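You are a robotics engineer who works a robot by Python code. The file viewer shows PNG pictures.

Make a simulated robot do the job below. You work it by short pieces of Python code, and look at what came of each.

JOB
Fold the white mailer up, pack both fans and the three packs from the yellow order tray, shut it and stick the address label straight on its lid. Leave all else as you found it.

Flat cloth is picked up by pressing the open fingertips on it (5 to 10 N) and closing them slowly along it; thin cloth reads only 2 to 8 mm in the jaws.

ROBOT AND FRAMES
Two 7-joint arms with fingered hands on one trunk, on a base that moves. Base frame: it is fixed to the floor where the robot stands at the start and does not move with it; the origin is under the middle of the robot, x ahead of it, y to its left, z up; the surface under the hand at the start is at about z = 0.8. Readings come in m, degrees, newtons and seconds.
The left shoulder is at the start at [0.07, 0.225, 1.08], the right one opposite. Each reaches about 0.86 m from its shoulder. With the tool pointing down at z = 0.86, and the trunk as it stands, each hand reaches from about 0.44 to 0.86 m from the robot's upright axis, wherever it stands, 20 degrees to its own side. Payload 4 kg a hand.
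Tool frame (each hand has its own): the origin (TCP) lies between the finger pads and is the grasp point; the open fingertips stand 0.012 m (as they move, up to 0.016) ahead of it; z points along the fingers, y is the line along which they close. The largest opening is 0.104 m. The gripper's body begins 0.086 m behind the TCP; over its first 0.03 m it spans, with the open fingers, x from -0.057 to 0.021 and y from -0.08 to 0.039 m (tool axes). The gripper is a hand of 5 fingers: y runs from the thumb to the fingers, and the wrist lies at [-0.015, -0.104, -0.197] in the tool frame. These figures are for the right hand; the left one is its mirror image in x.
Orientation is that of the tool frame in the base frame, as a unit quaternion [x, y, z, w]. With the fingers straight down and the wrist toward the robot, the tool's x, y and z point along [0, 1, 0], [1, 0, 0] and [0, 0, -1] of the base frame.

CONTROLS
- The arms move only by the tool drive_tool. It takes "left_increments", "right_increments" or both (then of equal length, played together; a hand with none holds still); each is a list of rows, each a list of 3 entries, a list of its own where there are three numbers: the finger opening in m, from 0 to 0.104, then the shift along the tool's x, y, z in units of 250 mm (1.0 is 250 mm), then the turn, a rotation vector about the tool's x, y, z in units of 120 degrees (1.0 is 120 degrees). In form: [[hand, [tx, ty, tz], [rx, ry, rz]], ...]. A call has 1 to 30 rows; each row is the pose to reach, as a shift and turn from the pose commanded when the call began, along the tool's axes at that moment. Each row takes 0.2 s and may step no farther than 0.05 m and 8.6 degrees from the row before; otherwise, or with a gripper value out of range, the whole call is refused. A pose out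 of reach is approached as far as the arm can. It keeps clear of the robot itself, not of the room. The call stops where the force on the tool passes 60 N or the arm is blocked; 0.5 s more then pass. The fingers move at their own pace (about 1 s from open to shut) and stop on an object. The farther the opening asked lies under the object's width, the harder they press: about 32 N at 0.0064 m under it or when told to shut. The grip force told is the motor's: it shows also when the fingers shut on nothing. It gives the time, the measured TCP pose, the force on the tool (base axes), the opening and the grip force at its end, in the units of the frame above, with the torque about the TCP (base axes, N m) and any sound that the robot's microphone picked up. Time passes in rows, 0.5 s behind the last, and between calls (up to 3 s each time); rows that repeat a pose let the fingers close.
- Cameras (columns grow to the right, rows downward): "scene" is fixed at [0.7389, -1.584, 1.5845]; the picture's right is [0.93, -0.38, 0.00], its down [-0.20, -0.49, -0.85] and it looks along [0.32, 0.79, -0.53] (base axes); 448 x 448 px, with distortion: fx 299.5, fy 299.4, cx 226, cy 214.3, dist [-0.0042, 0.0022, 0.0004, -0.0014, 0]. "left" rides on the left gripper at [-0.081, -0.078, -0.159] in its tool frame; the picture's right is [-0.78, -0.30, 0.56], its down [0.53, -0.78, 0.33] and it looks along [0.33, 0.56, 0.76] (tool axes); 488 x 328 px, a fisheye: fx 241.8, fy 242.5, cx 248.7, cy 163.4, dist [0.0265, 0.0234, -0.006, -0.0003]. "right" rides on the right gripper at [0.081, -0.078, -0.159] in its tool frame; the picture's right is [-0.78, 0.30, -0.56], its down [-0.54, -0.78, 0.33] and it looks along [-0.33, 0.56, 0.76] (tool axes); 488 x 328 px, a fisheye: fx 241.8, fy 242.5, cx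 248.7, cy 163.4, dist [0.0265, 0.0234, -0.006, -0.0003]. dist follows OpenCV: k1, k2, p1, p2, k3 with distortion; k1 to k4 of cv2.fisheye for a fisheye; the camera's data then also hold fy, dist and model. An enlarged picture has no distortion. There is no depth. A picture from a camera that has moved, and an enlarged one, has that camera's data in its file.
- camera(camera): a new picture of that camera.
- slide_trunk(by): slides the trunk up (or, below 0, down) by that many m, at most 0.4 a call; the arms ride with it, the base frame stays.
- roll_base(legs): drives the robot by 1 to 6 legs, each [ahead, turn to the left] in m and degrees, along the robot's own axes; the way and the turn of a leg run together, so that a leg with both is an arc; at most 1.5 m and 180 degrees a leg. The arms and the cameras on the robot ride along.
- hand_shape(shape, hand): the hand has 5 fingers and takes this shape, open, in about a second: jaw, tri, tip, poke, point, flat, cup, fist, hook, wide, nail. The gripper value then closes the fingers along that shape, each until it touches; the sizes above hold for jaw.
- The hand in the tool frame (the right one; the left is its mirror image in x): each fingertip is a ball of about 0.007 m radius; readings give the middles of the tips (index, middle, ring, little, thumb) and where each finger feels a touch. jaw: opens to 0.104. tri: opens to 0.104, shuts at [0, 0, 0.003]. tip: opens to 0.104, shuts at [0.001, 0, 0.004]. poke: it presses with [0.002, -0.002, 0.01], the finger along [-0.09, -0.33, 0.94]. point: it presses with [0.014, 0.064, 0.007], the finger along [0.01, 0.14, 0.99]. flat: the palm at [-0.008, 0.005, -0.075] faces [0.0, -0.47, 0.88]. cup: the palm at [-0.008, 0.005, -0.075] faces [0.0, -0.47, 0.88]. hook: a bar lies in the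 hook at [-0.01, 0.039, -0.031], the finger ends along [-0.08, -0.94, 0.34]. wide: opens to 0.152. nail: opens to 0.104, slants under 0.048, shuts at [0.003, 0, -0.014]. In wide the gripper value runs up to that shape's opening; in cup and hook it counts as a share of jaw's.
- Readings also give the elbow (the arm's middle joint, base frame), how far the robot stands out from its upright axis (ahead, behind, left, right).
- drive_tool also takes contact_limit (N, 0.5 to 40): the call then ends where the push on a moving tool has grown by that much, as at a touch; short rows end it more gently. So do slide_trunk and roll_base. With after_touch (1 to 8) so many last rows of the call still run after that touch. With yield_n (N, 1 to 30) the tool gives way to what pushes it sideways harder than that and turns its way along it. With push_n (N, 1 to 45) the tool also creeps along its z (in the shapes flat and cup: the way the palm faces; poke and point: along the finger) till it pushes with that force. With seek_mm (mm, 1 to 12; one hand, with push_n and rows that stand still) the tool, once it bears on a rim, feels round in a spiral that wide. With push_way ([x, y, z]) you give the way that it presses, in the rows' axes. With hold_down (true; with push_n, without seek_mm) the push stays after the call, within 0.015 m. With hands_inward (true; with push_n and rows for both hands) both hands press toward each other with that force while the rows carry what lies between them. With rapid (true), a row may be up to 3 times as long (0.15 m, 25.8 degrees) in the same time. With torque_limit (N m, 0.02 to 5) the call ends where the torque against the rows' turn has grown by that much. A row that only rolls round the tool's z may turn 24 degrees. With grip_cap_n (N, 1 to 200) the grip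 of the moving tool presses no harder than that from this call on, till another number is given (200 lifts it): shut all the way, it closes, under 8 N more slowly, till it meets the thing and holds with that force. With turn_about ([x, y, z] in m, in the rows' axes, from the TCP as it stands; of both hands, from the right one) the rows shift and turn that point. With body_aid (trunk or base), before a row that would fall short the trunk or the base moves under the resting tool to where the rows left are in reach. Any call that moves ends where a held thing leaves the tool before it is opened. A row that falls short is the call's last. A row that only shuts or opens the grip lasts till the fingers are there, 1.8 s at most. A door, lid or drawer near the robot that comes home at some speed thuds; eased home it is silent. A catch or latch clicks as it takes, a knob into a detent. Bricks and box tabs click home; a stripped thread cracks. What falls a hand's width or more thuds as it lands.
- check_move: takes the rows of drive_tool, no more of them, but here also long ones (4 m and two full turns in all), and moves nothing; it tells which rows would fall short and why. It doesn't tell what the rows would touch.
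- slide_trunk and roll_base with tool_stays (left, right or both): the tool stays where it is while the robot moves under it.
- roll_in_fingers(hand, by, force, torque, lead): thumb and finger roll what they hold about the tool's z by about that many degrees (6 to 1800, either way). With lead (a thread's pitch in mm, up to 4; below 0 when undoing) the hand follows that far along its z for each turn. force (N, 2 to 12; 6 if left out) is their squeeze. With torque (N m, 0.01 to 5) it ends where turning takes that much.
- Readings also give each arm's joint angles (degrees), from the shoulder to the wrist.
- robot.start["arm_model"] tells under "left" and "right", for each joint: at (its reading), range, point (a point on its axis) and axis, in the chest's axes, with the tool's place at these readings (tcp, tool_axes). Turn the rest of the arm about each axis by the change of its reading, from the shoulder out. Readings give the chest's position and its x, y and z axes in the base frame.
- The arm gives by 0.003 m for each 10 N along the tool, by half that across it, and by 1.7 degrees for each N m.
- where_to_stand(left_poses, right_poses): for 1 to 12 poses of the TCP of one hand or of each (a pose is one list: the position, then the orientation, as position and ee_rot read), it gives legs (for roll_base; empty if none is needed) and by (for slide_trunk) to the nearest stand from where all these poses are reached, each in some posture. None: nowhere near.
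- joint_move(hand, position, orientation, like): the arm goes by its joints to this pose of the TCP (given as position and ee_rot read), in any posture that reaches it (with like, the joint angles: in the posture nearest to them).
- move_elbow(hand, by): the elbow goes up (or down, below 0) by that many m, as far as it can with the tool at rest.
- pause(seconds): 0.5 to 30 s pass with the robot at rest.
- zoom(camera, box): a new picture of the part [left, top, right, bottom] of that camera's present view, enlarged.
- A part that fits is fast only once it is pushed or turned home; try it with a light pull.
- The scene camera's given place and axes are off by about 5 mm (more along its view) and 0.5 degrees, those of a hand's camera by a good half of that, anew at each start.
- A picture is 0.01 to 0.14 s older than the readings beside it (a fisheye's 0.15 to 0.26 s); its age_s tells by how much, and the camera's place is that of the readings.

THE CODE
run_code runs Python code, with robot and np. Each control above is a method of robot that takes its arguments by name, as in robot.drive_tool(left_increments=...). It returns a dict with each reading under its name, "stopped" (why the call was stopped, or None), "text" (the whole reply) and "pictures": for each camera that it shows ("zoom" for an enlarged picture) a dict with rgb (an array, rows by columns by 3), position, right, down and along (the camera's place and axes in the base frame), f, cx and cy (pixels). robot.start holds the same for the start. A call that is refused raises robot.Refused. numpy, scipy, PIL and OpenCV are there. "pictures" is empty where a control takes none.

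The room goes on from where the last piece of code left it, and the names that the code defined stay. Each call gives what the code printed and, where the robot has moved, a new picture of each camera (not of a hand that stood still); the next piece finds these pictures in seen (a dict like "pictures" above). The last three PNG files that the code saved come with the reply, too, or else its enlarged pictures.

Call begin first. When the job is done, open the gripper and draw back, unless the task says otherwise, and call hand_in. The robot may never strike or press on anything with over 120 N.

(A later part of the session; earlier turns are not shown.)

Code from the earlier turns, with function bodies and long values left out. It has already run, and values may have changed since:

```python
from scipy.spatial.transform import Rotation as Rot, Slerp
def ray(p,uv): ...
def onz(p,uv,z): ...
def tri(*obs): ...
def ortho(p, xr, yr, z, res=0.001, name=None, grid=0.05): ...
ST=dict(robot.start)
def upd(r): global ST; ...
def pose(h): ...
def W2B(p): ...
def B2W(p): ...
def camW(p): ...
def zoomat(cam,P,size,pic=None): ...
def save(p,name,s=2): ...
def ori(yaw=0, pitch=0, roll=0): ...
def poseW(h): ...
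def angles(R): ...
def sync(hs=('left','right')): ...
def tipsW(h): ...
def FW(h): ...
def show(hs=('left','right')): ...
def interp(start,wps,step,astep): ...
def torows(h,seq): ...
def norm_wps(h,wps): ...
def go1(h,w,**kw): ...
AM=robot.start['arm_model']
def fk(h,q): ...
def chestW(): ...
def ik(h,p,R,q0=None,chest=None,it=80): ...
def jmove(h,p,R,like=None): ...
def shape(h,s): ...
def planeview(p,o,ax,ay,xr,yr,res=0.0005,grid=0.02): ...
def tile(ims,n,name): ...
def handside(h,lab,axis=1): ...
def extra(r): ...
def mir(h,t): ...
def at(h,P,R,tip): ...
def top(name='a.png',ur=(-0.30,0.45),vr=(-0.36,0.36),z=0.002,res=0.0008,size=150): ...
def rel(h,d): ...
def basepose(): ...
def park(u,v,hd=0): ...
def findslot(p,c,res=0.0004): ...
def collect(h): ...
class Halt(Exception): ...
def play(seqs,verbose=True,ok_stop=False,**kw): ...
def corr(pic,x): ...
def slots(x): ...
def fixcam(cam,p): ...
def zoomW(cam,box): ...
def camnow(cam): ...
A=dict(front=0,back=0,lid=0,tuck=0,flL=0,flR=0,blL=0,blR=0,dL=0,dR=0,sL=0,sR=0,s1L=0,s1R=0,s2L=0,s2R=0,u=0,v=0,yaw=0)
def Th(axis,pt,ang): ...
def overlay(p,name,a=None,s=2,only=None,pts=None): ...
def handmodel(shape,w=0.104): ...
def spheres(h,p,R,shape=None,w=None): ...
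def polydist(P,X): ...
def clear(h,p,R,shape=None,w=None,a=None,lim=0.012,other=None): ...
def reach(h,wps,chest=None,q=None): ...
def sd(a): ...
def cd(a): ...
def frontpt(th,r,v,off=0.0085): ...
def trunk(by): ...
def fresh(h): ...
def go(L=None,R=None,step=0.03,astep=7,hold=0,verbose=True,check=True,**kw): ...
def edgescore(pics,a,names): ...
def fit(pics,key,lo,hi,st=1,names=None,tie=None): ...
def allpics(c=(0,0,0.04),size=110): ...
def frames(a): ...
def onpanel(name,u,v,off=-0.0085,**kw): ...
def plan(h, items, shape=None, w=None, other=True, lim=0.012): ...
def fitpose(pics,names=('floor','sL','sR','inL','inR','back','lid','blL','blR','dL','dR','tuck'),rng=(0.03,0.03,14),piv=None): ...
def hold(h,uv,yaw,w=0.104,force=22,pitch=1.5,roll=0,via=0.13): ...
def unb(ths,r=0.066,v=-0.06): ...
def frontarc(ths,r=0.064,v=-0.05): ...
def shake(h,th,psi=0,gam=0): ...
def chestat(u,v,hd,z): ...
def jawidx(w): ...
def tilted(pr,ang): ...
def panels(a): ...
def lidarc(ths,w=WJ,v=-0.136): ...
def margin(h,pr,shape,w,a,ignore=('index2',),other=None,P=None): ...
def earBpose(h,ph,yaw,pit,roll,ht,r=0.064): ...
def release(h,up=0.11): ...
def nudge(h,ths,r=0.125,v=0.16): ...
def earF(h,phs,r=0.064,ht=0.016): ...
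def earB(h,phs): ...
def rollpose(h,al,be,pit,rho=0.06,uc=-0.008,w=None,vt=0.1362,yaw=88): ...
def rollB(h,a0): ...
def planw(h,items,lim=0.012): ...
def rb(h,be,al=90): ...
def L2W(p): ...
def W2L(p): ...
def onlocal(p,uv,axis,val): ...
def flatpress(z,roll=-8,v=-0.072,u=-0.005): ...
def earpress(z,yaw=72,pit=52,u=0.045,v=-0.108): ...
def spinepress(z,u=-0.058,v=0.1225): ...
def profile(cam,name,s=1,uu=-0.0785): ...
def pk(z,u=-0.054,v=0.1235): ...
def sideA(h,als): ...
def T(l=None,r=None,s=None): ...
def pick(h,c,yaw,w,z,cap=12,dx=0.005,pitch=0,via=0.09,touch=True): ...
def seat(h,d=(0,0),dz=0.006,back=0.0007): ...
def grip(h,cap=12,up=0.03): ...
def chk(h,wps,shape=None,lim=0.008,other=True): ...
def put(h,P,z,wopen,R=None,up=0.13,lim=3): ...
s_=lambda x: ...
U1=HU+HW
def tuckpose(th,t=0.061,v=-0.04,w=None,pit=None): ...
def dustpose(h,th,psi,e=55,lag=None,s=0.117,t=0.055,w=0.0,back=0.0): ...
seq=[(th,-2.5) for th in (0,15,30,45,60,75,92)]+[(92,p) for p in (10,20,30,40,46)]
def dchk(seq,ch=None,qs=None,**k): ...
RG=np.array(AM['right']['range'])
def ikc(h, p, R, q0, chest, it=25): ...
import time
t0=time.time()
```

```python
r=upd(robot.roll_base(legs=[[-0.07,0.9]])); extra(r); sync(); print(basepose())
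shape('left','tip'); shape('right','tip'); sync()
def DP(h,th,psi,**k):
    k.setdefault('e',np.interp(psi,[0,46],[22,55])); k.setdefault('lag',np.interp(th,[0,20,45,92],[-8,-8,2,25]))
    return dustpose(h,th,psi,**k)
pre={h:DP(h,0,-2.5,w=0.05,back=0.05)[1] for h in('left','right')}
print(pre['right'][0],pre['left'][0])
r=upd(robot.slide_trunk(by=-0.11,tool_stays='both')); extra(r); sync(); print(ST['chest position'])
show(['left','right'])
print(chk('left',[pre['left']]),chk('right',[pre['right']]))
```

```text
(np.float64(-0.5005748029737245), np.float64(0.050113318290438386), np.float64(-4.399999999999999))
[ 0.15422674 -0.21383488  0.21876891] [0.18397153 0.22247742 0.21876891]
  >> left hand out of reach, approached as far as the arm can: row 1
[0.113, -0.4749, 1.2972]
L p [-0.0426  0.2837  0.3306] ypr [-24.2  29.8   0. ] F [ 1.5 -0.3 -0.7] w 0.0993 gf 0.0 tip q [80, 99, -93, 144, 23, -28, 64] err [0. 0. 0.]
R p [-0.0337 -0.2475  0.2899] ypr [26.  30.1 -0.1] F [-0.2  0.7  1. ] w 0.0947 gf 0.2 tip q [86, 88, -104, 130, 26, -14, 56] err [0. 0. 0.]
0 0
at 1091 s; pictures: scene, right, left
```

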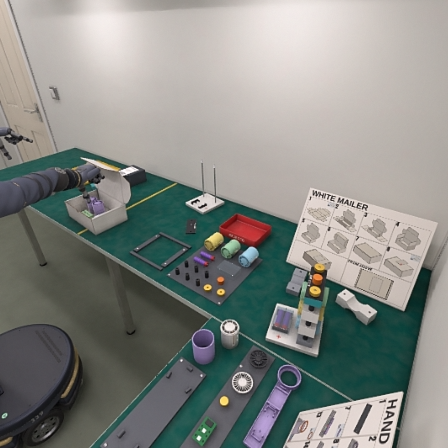

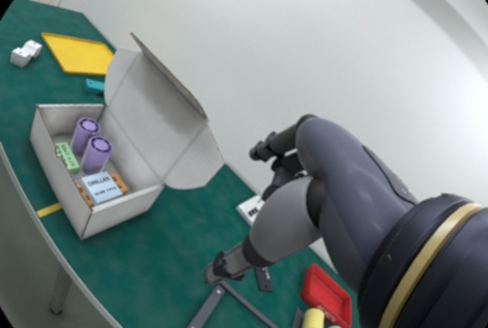

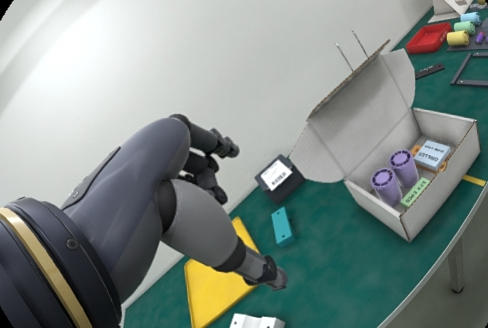

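```python
far={h:DP(h,0,-2.5,w=0.05,back=0.075)[1] for h in('left','right')}
assert not chk('left',[far['left']]) and not chk('right',[far['right']])
go(L=[far['left']],R=[far['right']],hold=1)
r=upd(robot.slide_trunk(by=1.22-ST['chest position'][2],tool_stays='both')); extra(r); sync(); print(ST['chest position'])
show(['left','right'])
seq2=[(th,-2.5) for th in (0,10,20,30,40,50,60,70,80,92)]+[(92,p) for p in (5,12,20,28,36,42,46)]
rows={h+'_increments':torows(h,[DP(h,*x)[1] for x in seq2]) for h in('left','right')}
r=robot.check_move(**rows); print(r['text'])
```

```text
L p [0.1813 0.2475 0.2303] ypr [  7.2  -4.  -67.4] F [ 0.4 -0.3 -0.1] w 0.0491 gf 0.1 tip q [50, 53, -61, 70, 142, -29, -3] err [-1.5  1.9  2. ]
R p [ 0.1492 -0.2376  0.2288] ypr [-14.3  -3.5  68. ] F [-0.2  1.   0. ] w 0.0498 gf 0.0 tip q [90, 48, -132, 70, 49, 32, 122] err [-0.8 -1.1  0.5]
[0.114, -0.4741, 1.2258]
L p [0.1827 0.2453 0.2292] ypr [  7.3  -4.1 -67.3] F [-0.4  0.6 -0.2] w 0.0491 gf 0.1 tip q [59, 58, -66, 78, 136, -28, 10] err [0. 0. 0.]
R p [ 0.1495 -0.237   0.2284] ypr [-14.3  -3.5  68. ] F [-0.5  0.4  0.5] w 0.0498 gf 0.0 tip q [102, 50, -136, 77, 44, 28, 130] err [0. 0. 0.]
every row is in reach
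left fingertips at the last pose, as now bent (base frame): [[0.538, -0.081, 0.925], [0.49, -0.121, 0.928], [0.48, -0.126, 0.914], [0.471, -0.129, 0.904], [0.543, -0.145, 0.932]]
right fingertips at the last pose, as now bent (base frame): [[0.673, -0.332, 0.924], [0.612, -0.35, 0.927], [0.602, -0.356, 0.913], [0.595, -0.361, 0.904], [0.622, -0.292, 0.931]]
at 1098 s; pictures: scene, right, left
```

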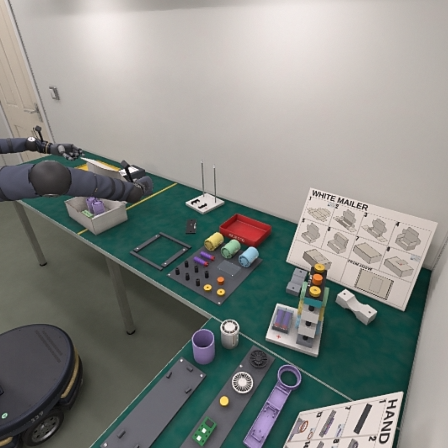

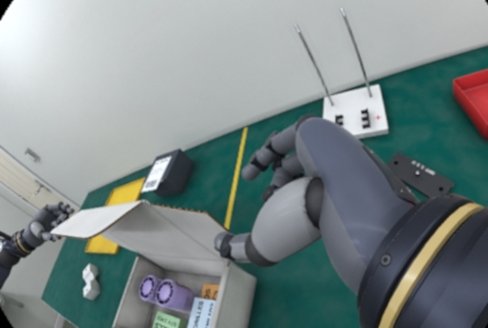

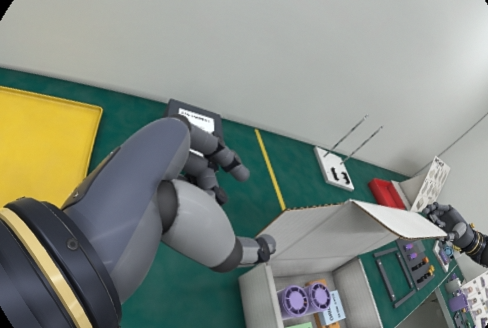

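```python
pics=allpics((0.12,0,0.17),120)
B0=dict(A)
fit(pics,'lid',-8,4,0.5,names=['lid','dL','dR']); fit(pics,'dL',-10,10,1); fit(pics,'dR',-10,10,1)
ims=[overlay(p,None,s=(1.5 if i else 1.5)) for i,p in enumerate(pics)]
tile(ims,2,'a.png')
for h in('left','right'):
    print(h,[ (x,q) for x,(q,e) in zip(seq2,reach(h,[DP(h,*x)[1] for x in seq2]))])
```

```text
lid [(-3.0, 2226), (2.5, 1204)] med 1339
dL [(-2.0, 575)] med 381
dR [(3.0, 577), (9.0, 360)] med 375
left [((0, -2.5), [60, 51, -71, 79, 132, -19, 14]), ((10, -2.5), [82, 55, -107, 91, 129, 6, 34]), ((20, -2.5), [99, 50, -132, 100, 151, 27, 27]), ((30, -2.5), [103, 47, -137, 106, 162, 37, 23]), ((40, -2.5), [109, 40, -147, 109, 164, 47, 33]), ((50, -2.5), [107, 39, -147, 111, 164, 54, 36]), ((60, -2.5), [14, -23, 5, 114, 164, 60, -114]), ((70, -2.5), [12, -23, 5, 115, 164, 59, -110]), ((80, -2.5), [11, -23, -1, 115, 153, 59, -99]), ((92, -2.5), [11, -23, -7, 113, 142, 61, -85]), ((92, 5), [5, -22, -8, 115, 141, 55, -81]), ((92, 12), [1, -22, -9, 116, 140, 50, -79]), ((92, 20), [-3, -21, -10, 117, 138, 45, -76]), ((92, 28), [-8, -21, -10, 117, 136, 39, -73]), ((92, 36), [-11, -21, -9, 116, 133, 32, -68]), ((92, 42), [-13, -22, -8, 114, 130, 27, -65]), ((92, 46), [-15, -23, -6, 113, 128, 22, -63])]
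right [((0, -2.5), [93, 46, -125, 78, 51, 19, 119]), ((10, -2.5), [64, 54, -81, 90, 53, -8, 99]), ((20, -2.5), [42, 49, -52, 100, 26, -27, 113]), ((30, -2.5), [37, 46, -46, 105, 17, -38, 120]), ((40, -2.5), [33, 43, -43, 109, 9, -48, 125]), ((50, -2.5), [32, 39, -43, 112, 3, -57, 129]), ((60, -2.5), [31, 34, -42, 114, -2, -66, 132]), ((70, -2.5), [31, 30, -43, 114, -8, -73, 135]), ((80, -2.5), [31, 25, -44, 114, -13, -80, 138]), ((92, -2.5), [32, 19, -45, 111, -19, -87, 142]), ((92, 5), [28, 21, -47, 114, -25, -84, 146]), ((92, 12), [25, 22, -49, 115, -29, -83, 149]), ((92, 20), [22, 23, -50, 116, -33, -81, 152]), ((92, 28), [19, 24, -52, 116, -38, -79, 156]), ((92, 36), [17, 25, -53, 114, -43, -76, 161]), ((92, 42), [15, 25, -54, 113, -47, -75, 165]), ((92, 46), [14, 25, -55, 112, -50, -74, 167])]
at 1098 s; pictures: a.png
```

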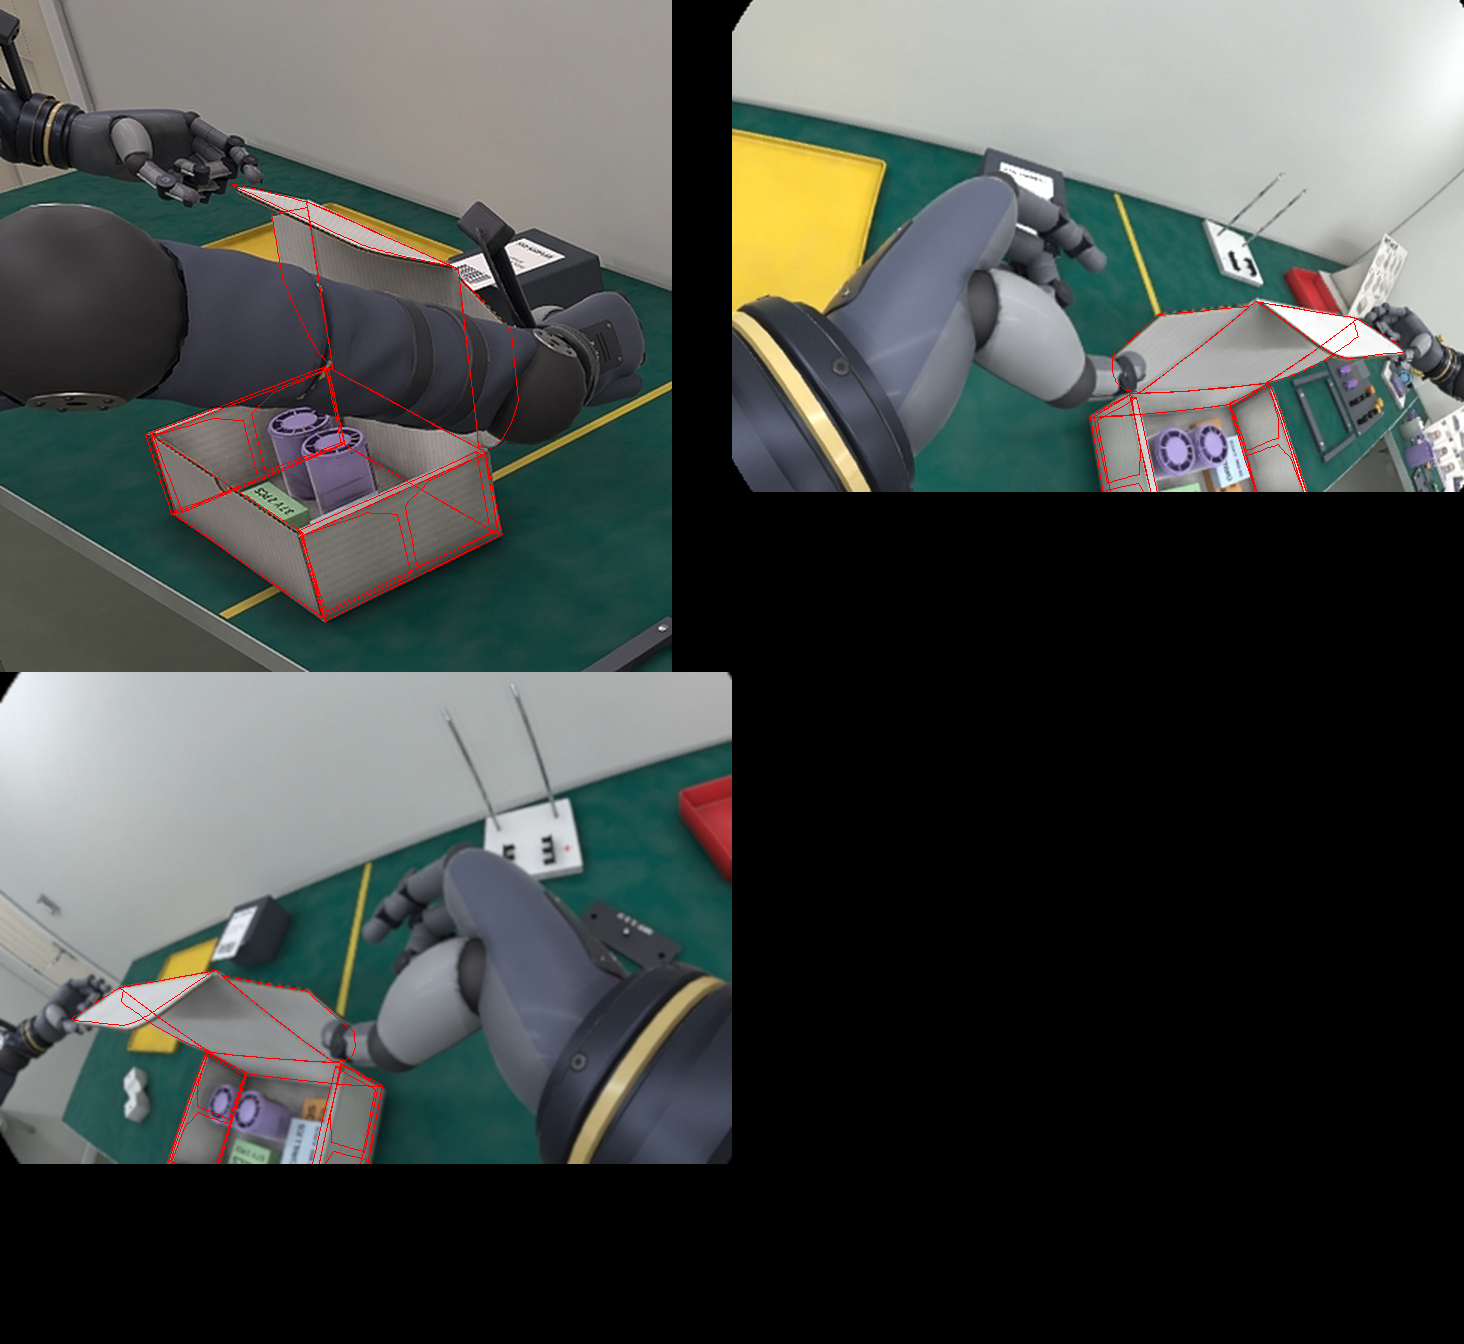

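```python
A.update(lid=-3,dL=0,dR=0)
def DP(h,th,psi,**k):
    k.setdefault('e',np.interp(psi,[0,46],[28,55])); k.setdefault('lag',np.interp(th,[0,20,45,92],[-22,-15,0,25]))
    return dustpose(h,th,psi,**k)
H2=('left','right')
Pf={h:DP(h,0,-3,back=0.09,lag=-10)[1][0] for h in H2}
wl=[(Pf['left'],DP('left',0,-3,e=70,lag=-10)[1][1]),(Pf['left'],DP('left',45,-3,e=45)[1][1])]
wr=[(Pf['right'],DP('right',45,-3)[1][1])]
assert not chk('left',wl) and not chk('right',wr)
go(L=wl,R=wr,astep=5,hold=1)
```

```text
L p [0.1796 0.2562 0.2437] ypr [ 44.4  -4.8 -41.8] F [ 0.8  0.5 -0.3] w 0.0491 gf 0.0 tip q [85, 58, -90, 103, 43, -55, 122] err [-1.1  1.2  1. ]
R p [ 0.1463 -0.2458  0.2433] ypr [-54.9  -6.6  57.9] F [-0.2 -0.5  0.6] w 0.0498 gf 0.0 tip q [72, 61, -83, 106, 24, -44, 141] err [-0.3 -0.3  0.6]
at 1103 s; pictures: scene, right, left
```

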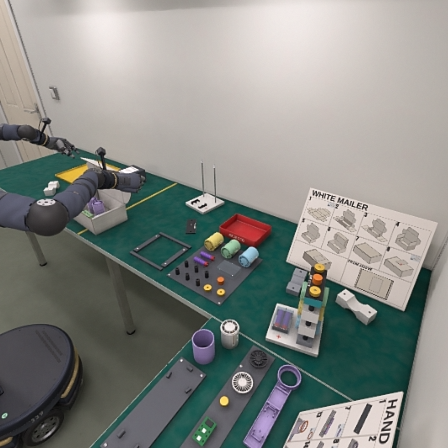

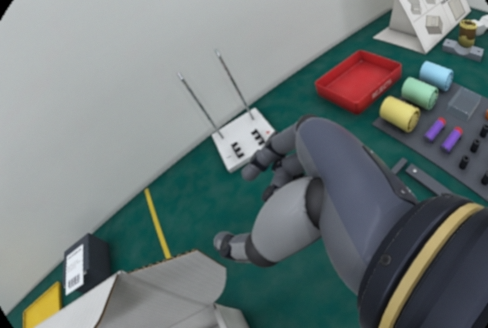

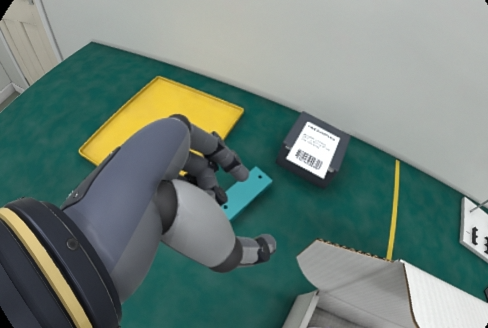

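```python
def DPo(h,th,psi,out,w,**k):
    x=DP(h,th,psi,w=w,**k)[1]; y=DP(h,th,psi,w=w,t=0.055+out*0.88,s=0.117+out*0.47,**k)[1]
    return (y[0],x[1],w)
wl=[DPo('left',0,-3,0.05,0.045)]; wr=[DPo('right',0,-3,0.05,0.045)]
assert not chk('left',wl) and not chk('right',wr)
go(L=wl,R=wr,astep=5,hold=1); sync()
go(L=[DP('left',0,-3,w=0.045)[1]],R=[DP('right',0,-3,w=0.045)[1]],step=0.01,hold=2)
seq2=[(th,-3) for th in (0,10,20,30,40,50,60,70,80,92)]+[(92,p) for p in (5,12,20,28,36,42,46)]
rows={h+'_increments':torows(h,[DP(h,*x)[1] for x in seq2]) for h in('left','right')}
r=robot.check_move(**rows); print(r['text'].split('\n')[0])
pics=allpics((0.12,0,0.17),120)
ims=[overlay(p,None,s=(1.5 if i else 1.5),pts=np.array([poseW(h)[0] for h in H2])) for i,p in enumerate(pics)]
tile(ims,2,'a.png')
```

```text
L p [0.1914 0.221  0.2242] ypr [  5.7  11.5 -61.8] F [-0.1 -0.  -0.4] w 0.0458 gf 0.2 tip q [73, 60, -90, 91, 36, -6, 114] err [-0.3  1.2  0.9]
R p [ 0.1627 -0.2118  0.222 ] ypr [-13.7  11.6  61.2] F [-0.9  0.2 -0.8] w 0.0451 gf 0.1 tip q [74, 58, -91, 91, 27, -7, 124] err [ 0.5  0.4 -1.3]
L p [0.1859 0.1757 0.2005] ypr [  5.   11.5 -61.7] F [ 0.1 -0.1  1.4] w 0.0458 gf 0.1 tip q [61, 54, -77, 92, 29, -11, 115] err [-0.7 -0.3  0.6]
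R p [ 0.1603 -0.1687  0.2004] ypr [-13.6  10.6  61.6] F [ 0.6 -0.2 -0.3] w 0.0451 gf 0.0 tip q [66, 53, -83, 92, 22, -12, 124] err [-2.9 -0.5  0.5]
every row is in reach
at 1107 s; pictures: scene, right, left, a.png
```

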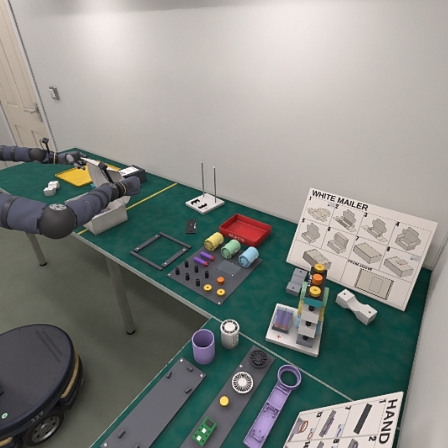

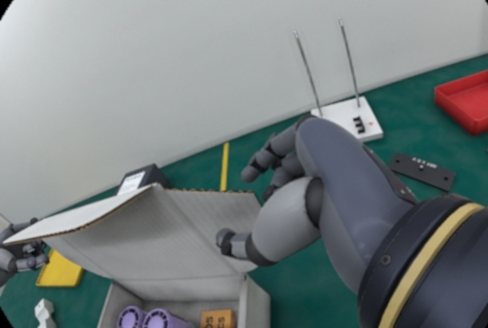

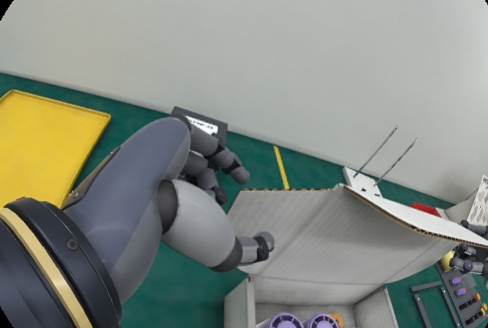

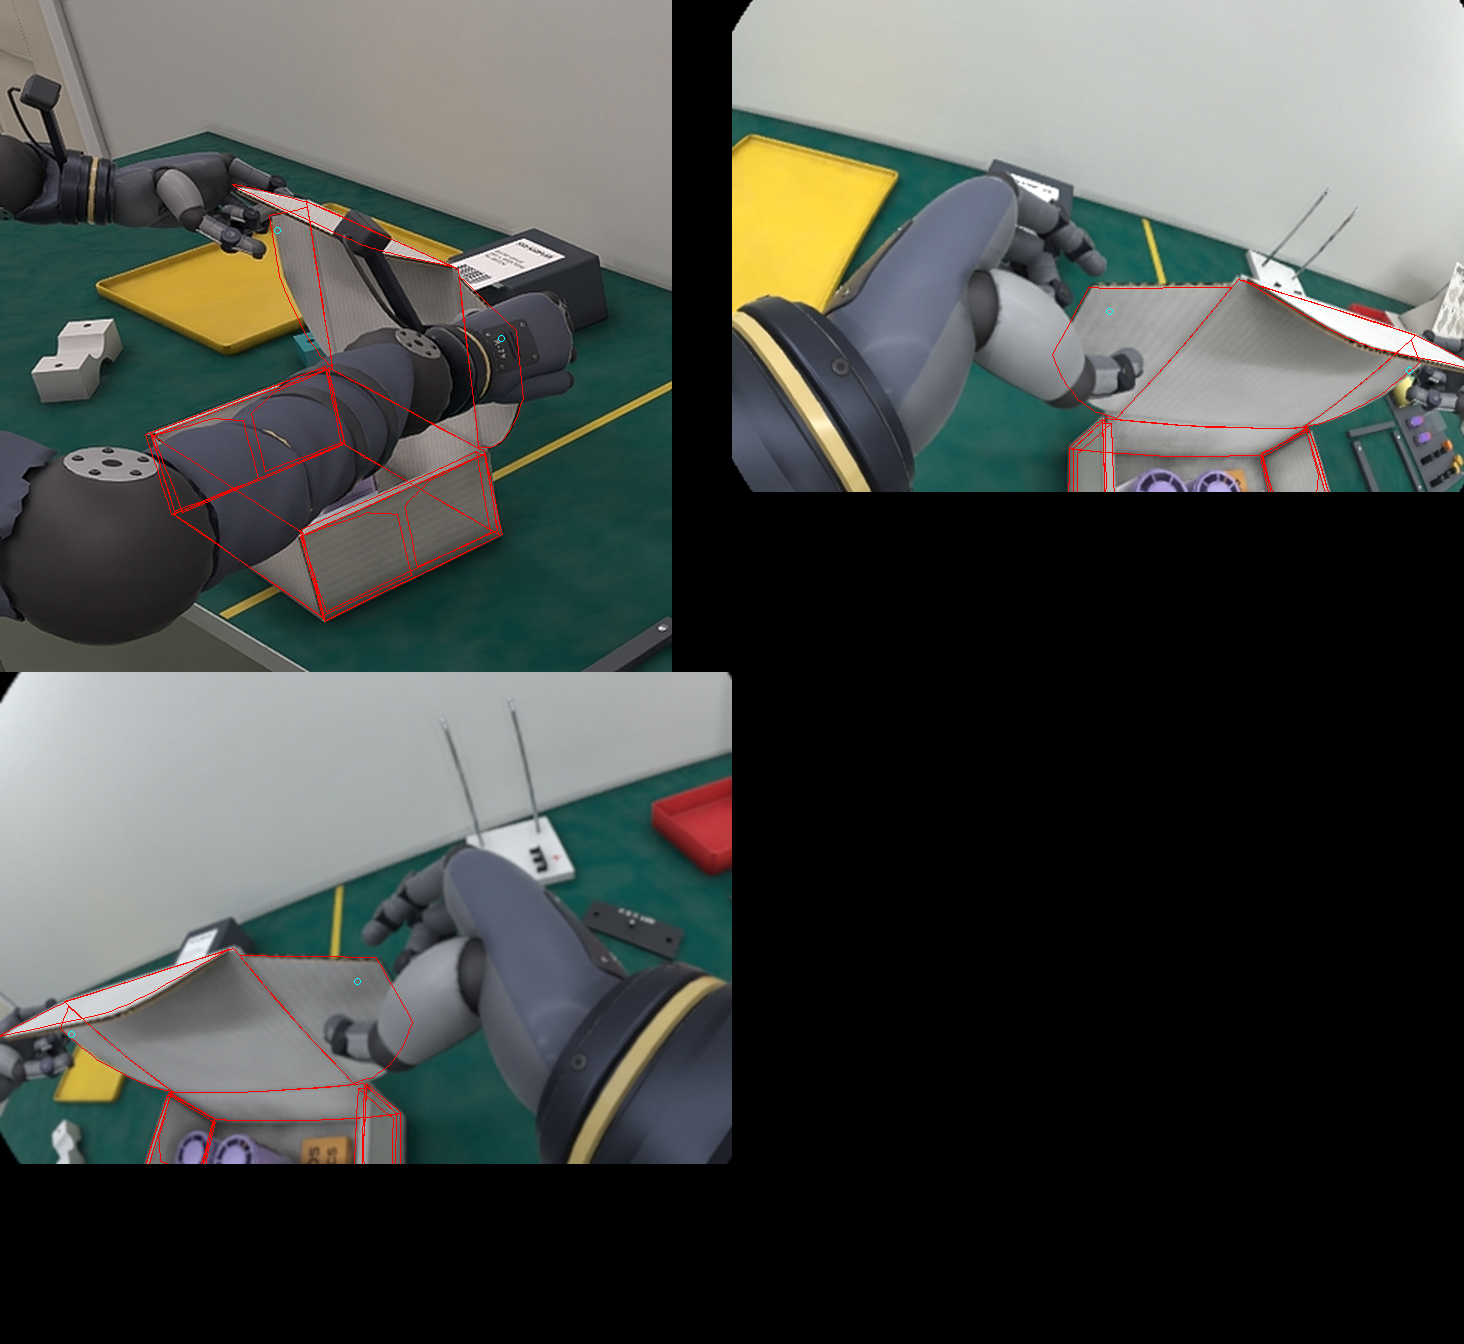

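```python
sync()
go(L=[DP('left',0,-3,w=0.0)[1]],R=[DP('right',0,-3,w=0.0)[1]],hold=6,grip_cap_n=18)
def both(seq,**k):
    return go(L=[DP('left',*x,**k)[1] for x in seq],R=[DP('right',*x,**k)[1] for x in seq],step=0.007,astep=4,ok_stop=True)
for ths in ((5,10,15),(20,25,30),(35,40,45)):
    both([(t,-3) for t in ths])
A.update(dL=45,dR=45)
pics=allpics((0.12,0,0.17),120)
ims=[overlay(p,None,s=(1.5 if i else 1.5)) for i,p in enumerate(pics)]
tile(ims,2,'a.png')
```

```text
touch left [[-0.0014, 0.0032, 0.0019], None, None, None, None]
  touch right [[0.0013, 0.007, -0.0157], None, None, None, [-0.0002, -0.0044, 0.006]]
L p [0.1866 0.1751 0.1992] ypr [  5.   11.5 -61.7] F [0.5 0.4 0.4] w 0.0072 gf 0.1 tip q [61, 54, -77, 91, 29, -11, 114] err [-0.1 -0.9 -0.7]
R p [ 0.1643 -0.1674  0.2004] ypr [-12.9  12.   61.7] F [-0.3  1.1 -0.5] w 0.0003 gf 13.8 tip q [64, 53, -81, 91, 20, -12, 124] err [1.1 0.8 0.5]
  touch left [[-0.001, 0.0, 0.0027], None, None, None, [-0.0001, -0.0031, 0.0031]]
  touch right [[0.0022, -0.0021, 0.0021], None, None, None, [-0.0003, -0.0054, 0.0036]]
L p [0.1723 0.175  0.2   ] ypr [ 19.6   7.  -60.3] F [ 1.   2.4 -1.2] w 0.0 gf 17.6 tip q [50, 53, -63, 102, 16, -31, 124] err [ 0.3  0.2 -1.2]
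R p [ 0.15   -0.164   0.2013] ypr [-27.3   7.   60.8] F [ 0.2 -2.1 -0.7] w 0.0 gf 18.3 tip q [58, 53, -74, 101, 12, -30, 133] err [1.2 1.1 0.1]
  touch left [[-0.0013, 0.0, 0.0025], None, None, None, [-0.0005, -0.0021, 0.0026]]
  touch right [[0.0004, -0.0025, 0.0024], None, None, None, [0.0003, -0.0044, 0.004]]
L p [0.1577 0.1744 0.2031] ypr [ 33.7   0.5 -59.1] F [ 0.5  5.1 -1.1] w 0.0 gf 18.0 tip q [49, 52, -62, 108, 12, -46, 131] err [-0.5  4.3  0.7]
R p [ 0.1368 -0.162   0.2025] ypr [-41.    1.1  59. ] F [-0.  -4.9 -1.2] w 0.0 gf 18.2 tip q [57, 52, -71, 107, 10, -46, 138] err [ 1.  -3.5  0.1]
  touch left [[-0.0008, 0.0009, 0.0039], None, None, None, [0.0, -0.0021, 0.0019]]
  touch right [[0.0024, -0.0011, 0.0028], None, None, None, [-0.0003, -0.0039, 0.0032]]
L p [0.1465 0.1657 0.2029] ypr [ 47.   -6.2 -58.4] F [ 0.1  4.9 -0.6] w 0.0 gf 18.4 tip q [48, 49, -60, 112, 10, -59, 137] err [ 0.4  3.7 -0.6]
R p [ 0.126  -0.1528  0.2037] ypr [-54.5  -6.1  58.5] F [-0.9 -5.7 -0.4] w 0.0 gf 17.9 tip q [56, 48, -70, 111, 10, -59, 142] err [ 1.1 -4.1  0.2]
at 1113 s; pictures: scene, right, left, a.png
```

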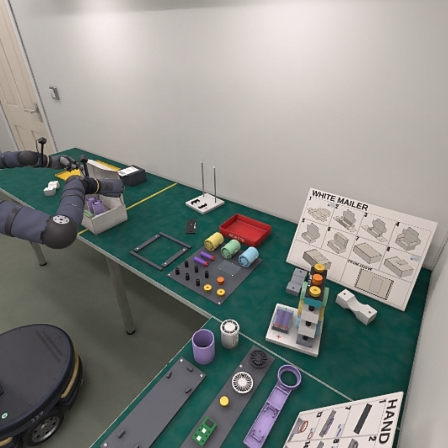

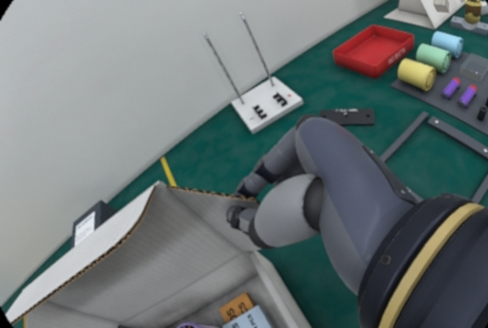

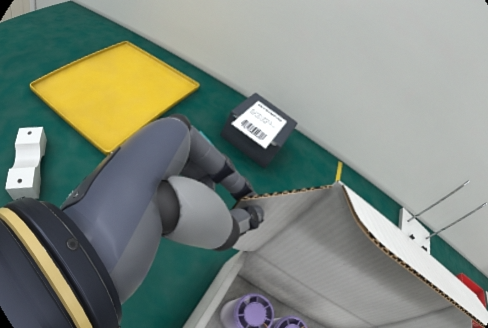

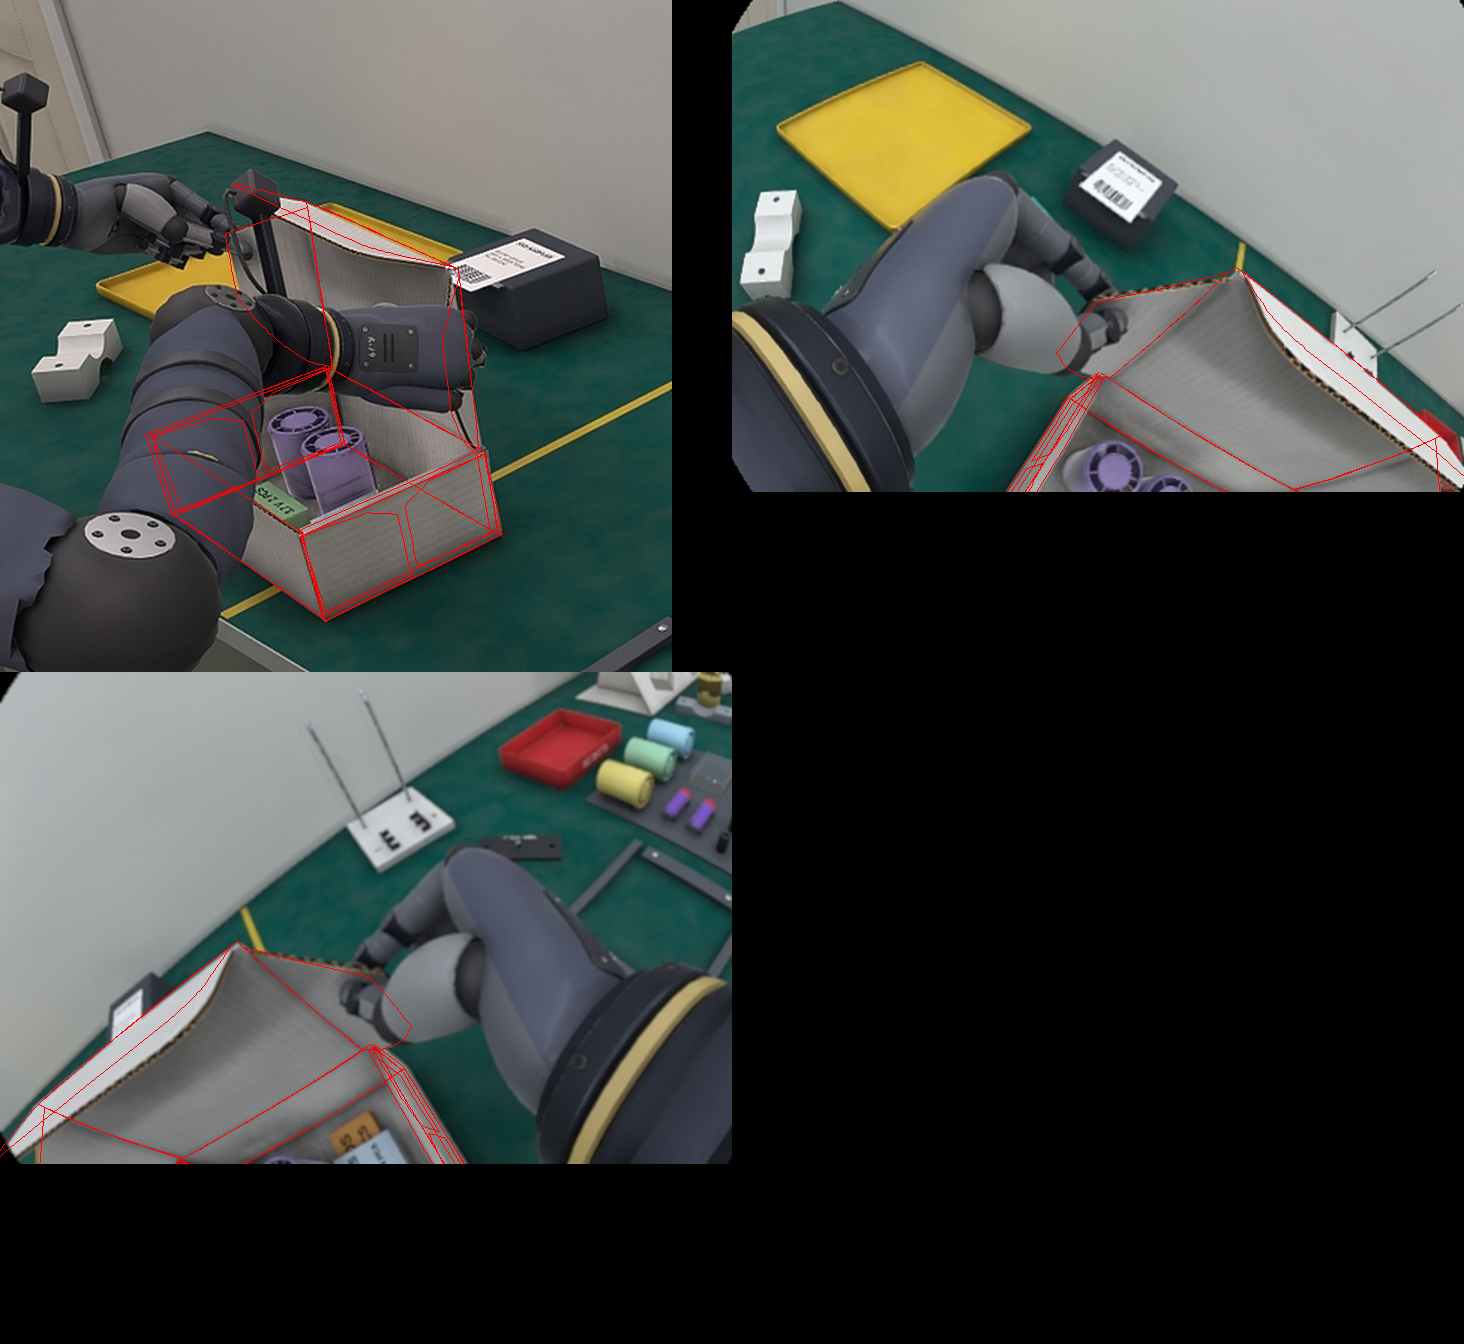

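```python
for ths in ((50,55,60),(65,70,75),(80,85,90),(94,97)):
    both([(t,-3) for t in ths])
    if max(np.linalg.norm(FW(h)) for h in H2)>12: break
A.update(dL=92,dR=92)
pics=allpics((0.12,0,0.17),120)
fit(pics,'lid',-8,6,0.5,names=['lid','tuck']); fit(pics,'dL',78,104,1); fit(pics,'dR',78,104,1)
ims=[overlay(p,None,s=(1.5 if i else 1.5)) for i,p in enumerate(pics)]
tile(ims,2,'a.png')
for h in H2: print(h,W2L(tipsW(h)[0]).round(4),W2L(tipsW(h)[4]).round(4))
```

```text
touch left [[-0.0013, 0.0002, 0.0038], None, None, None, [-0.001, -0.0034, 0.0018]]
  touch right [[0.0021, -0.0023, 0.0042], None, None, None, [0.0016, -0.0044, 0.0022]]
L p [0.1352 0.1535 0.2036] ypr [ 60.1 -12.2 -57.6] F [ 0.7  4.2 -1. ] w 0.0 gf 18.2 tip q [47, 43, -59, 115, 7, -73, 142] err [-1.2  2.4 -0.6]
R p [ 0.1189 -0.138   0.2048] ypr [-67.7 -11.8  57.6] F [-0.1 -3.4 -0.5] w 0.0 gf 17.9 tip q [55, 43, -68, 113, 8, -72, 147] err [ 2.  -1.4  0.6]
  touch left [[-0.0018, 0.0008, 0.0046], None, None, None, [-0.0016, -0.0051, 0.0009]]
  touch right [[0.0025, -0.0023, 0.005], None, None, None, [0.0009, -0.005, 0.0011]]
L p [0.128  0.1399 0.2043] ypr [ 73.8 -18.3 -57.4] F [ 0.9  3.8 -1.3] w 0.0 gf 18.3 tip q [47, 37, -60, 115, 4, -84, 148] err [-1.9  1.9 -0.4]
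R p [ 0.1154 -0.1251  0.2039] ypr [-80.5 -17.4  57.3] F [ 1.1 -4.2  0. ] w 0.0 gf 17.7 tip q [55, 38, -68, 113, 6, -84, 154] err [ 3.3 -2.3 -0.8]
  touch left [[-0.0011, 0.0007, 0.0055], None, None, None, [-0.001, -0.0062, -0.0012]]
  touch right [[0.0016, -0.0014, 0.0055], None, None, None, [0.0016, -0.0056, -0.0002]]
L p [0.1269 0.1273 0.2046] ypr [ 86.3 -23.5 -57. ] F [-0.   5.2 -1.2] w 0.0 gf 18.8 tip q [47, 30, -60, 112, 0, -94, 154] err [ 0.   3.7 -0.2]
R p [ 0.1136 -0.1119  0.205 ] ypr [-93.8 -23.   57. ] F [ 0.2 -5.1 -1.9] w 0.0 gf 18.2 tip q [51, 29, -63, 111, 1, -94, 156] err [ 2.6 -3.7  0.2]
  touch left [[-0.0021, 0.0011, 0.0062], None, None, None, [-0.0024, -0.0071, -0.0039]]
  touch right [[0.0018, -0.0013, 0.005], None, None, None, [0.0015, -0.006, -0.0009]]
L p [0.1263 0.1198 0.2029] ypr [ 92.2 -22.9 -57. ] F [ 0.7  5.9 -0.8] w 0.0 gf 17.9 tip q [46, 24, -58, 109, -6, -101, 154] err [-0.4  3.1 -1.9]
R p [ 0.1138 -0.1057  0.2043] ypr [-100.   -23.1   57.2] F [ 0.9 -6.6 -1.3] w 0.0 gf 17.5 tip q [48, 23, -61, 108, -5, -100, 156] err [ 2.  -4.4 -0.5]
lid [(-3.5, 2131), (4.0, 1473), (-7.0, 1118)] med 993
dL [(96.0, 213), (93.0, 207), (85.0, 194)] med 185
dR [(95.0, 235), (99.0, 222), (83.0, 142)] med 189
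left [0.043  0.1159 0.2019] [0.0382 0.1028 0.2044]
right [ 0.0451 -0.1148  0.2039] [ 0.0396 -0.1038  0.2055]
at 1117 s; pictures: scene, right, left, a.png
```

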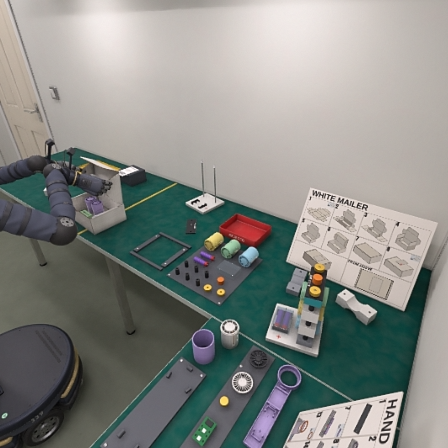

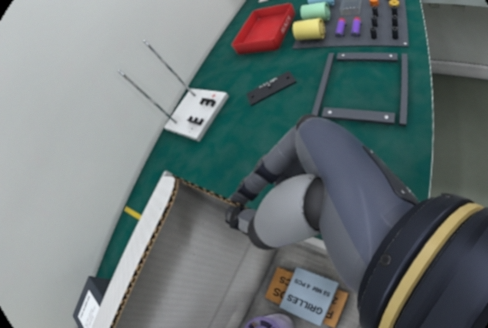

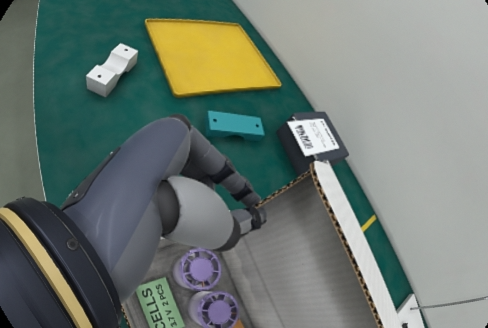

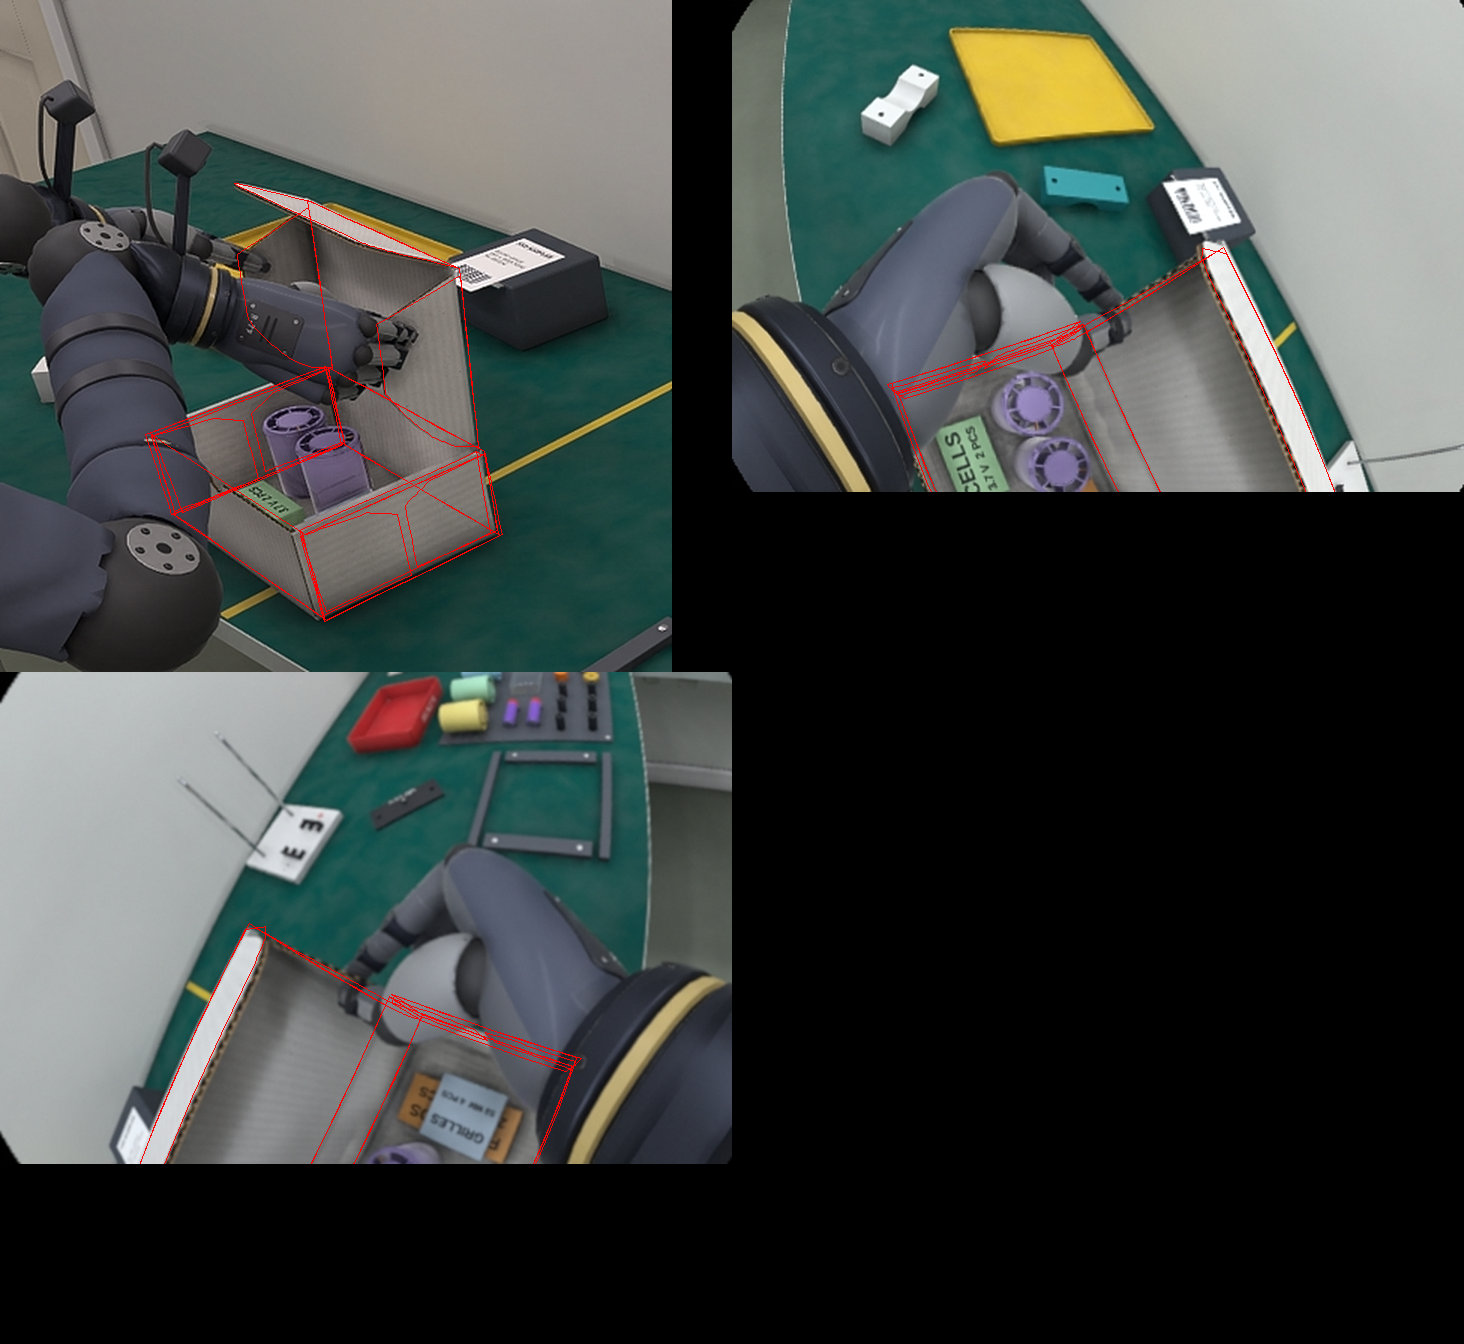

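```python
fitpose([pics[0]],names=('floor','front','sR','inL'),rng=(0.003,0.003,1))
print(A['u'],A['v'],A['yaw'])
A.update(u=0.0814,v=0.0103,yaw=-3.9)
for ps in ((1,5,9),(13,17,21),(25,29)):
    both([(96,p) for p in ps],lag=25)
    if max(np.linalg.norm(FW(h)) for h in H2)>12: break
A.update(dL=94,dR=94,lid=ps[-1])
pics=allpics((0.12,0,0.13),100)
fit(pics,'lid',15,38,0.5,names=['lid','tuck'])
ims=[overlay(p,None,s=(1.5 if i else 1.5)) for i,p in enumerate(pics)]
tile(ims,2,'a.png')
```

```text
[(-1460, array([ 0.0798,  0.0168, -4.2481])), (-1459, array([ 0.0799,  0.0169, -4.3126])), (-1458, array([ 0.0799,  0.0168, -4.2612]))]
0.07976035082682462 0.016832163568990473 -4.248103358622907
  touch left [[-0.0021, -0.0001, 0.0065], None, None, None, [-0.0016, -0.0082, -0.0041]]
  touch right [[0.0012, -0.0019, 0.0052], None, None, None, [0.001, -0.0063, 0.0003]]
L p [0.1026 0.1227 0.1935] ypr [ 94.1 -26.5 -63.9] F [1.8 5.9 0.7] w 0.0 gf 18.1 tip q [33, 23, -52, 115, -21, -94, 151] err [0.3 3.3 0.9]
R p [ 0.0886 -0.1042  0.1954] ypr [-101.4  -26.    64.1] F [-1.  -6.   1.9] w 0.0 gf 17.6 tip q [36, 22, -56, 113, -20, -95, 153] err [ 1.3 -3.6  2.8]
  touch left [[-0.0024, 0.0008, 0.0046], None, None, None, [-0.0014, -0.0092, -0.0056]]
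  touch right [[0.0027, -0.0009, 0.0047], None, None, None, [0.0005, -0.0069, -0.0029]]
L p [0.0813 0.1249 0.1776] ypr [ 97.1 -30.  -69. ] F [0.6 6.7 2.4] w 0.0 gf 18.5 tip q [25, 23, -52, 117, -31, -89, 155] err [0.3 4.1 1.9]
R p [ 0.0663 -0.101   0.1815] ypr [-105.5  -30.4   69.1] F [-2.7 -5.6  4.8] w 0.0 gf 18.0 tip q [25, 21, -52, 115, -32, -89, 153] err [ 0.3 -1.8  5.8]
  touch left [[-0.0026, -0.0003, 0.0062], None, None, None, [-0.0009, -0.0099, -0.0047]]
  touch right [[0.0018, -0.0011, 0.0055], None, None, None, [0.0, -0.0077, -0.0044]]
L p [0.0668 0.1262 0.1654] ypr [100.6 -33.7 -72.1] F [-1.7  6.3  2.7] w 0.0 gf 18.2 tip q [18, 22, -49, 116, -38, -83, 156] err [-2.2  4.5  3.2]
R p [ 0.0535 -0.1006  0.1677] ypr [-109.   -34.5   72.5] F [-3.1 -4.4  6.7] w 0.0 gf 17.7 tip q [20, 20, -51, 115, -39, -84, 156] err [-0.4 -2.2  5.5]
lid [(27.0, 1519), (30.5, 541), (32.5, 504)] med 479
at 1121 s; pictures: scene, right, left, a.png
```

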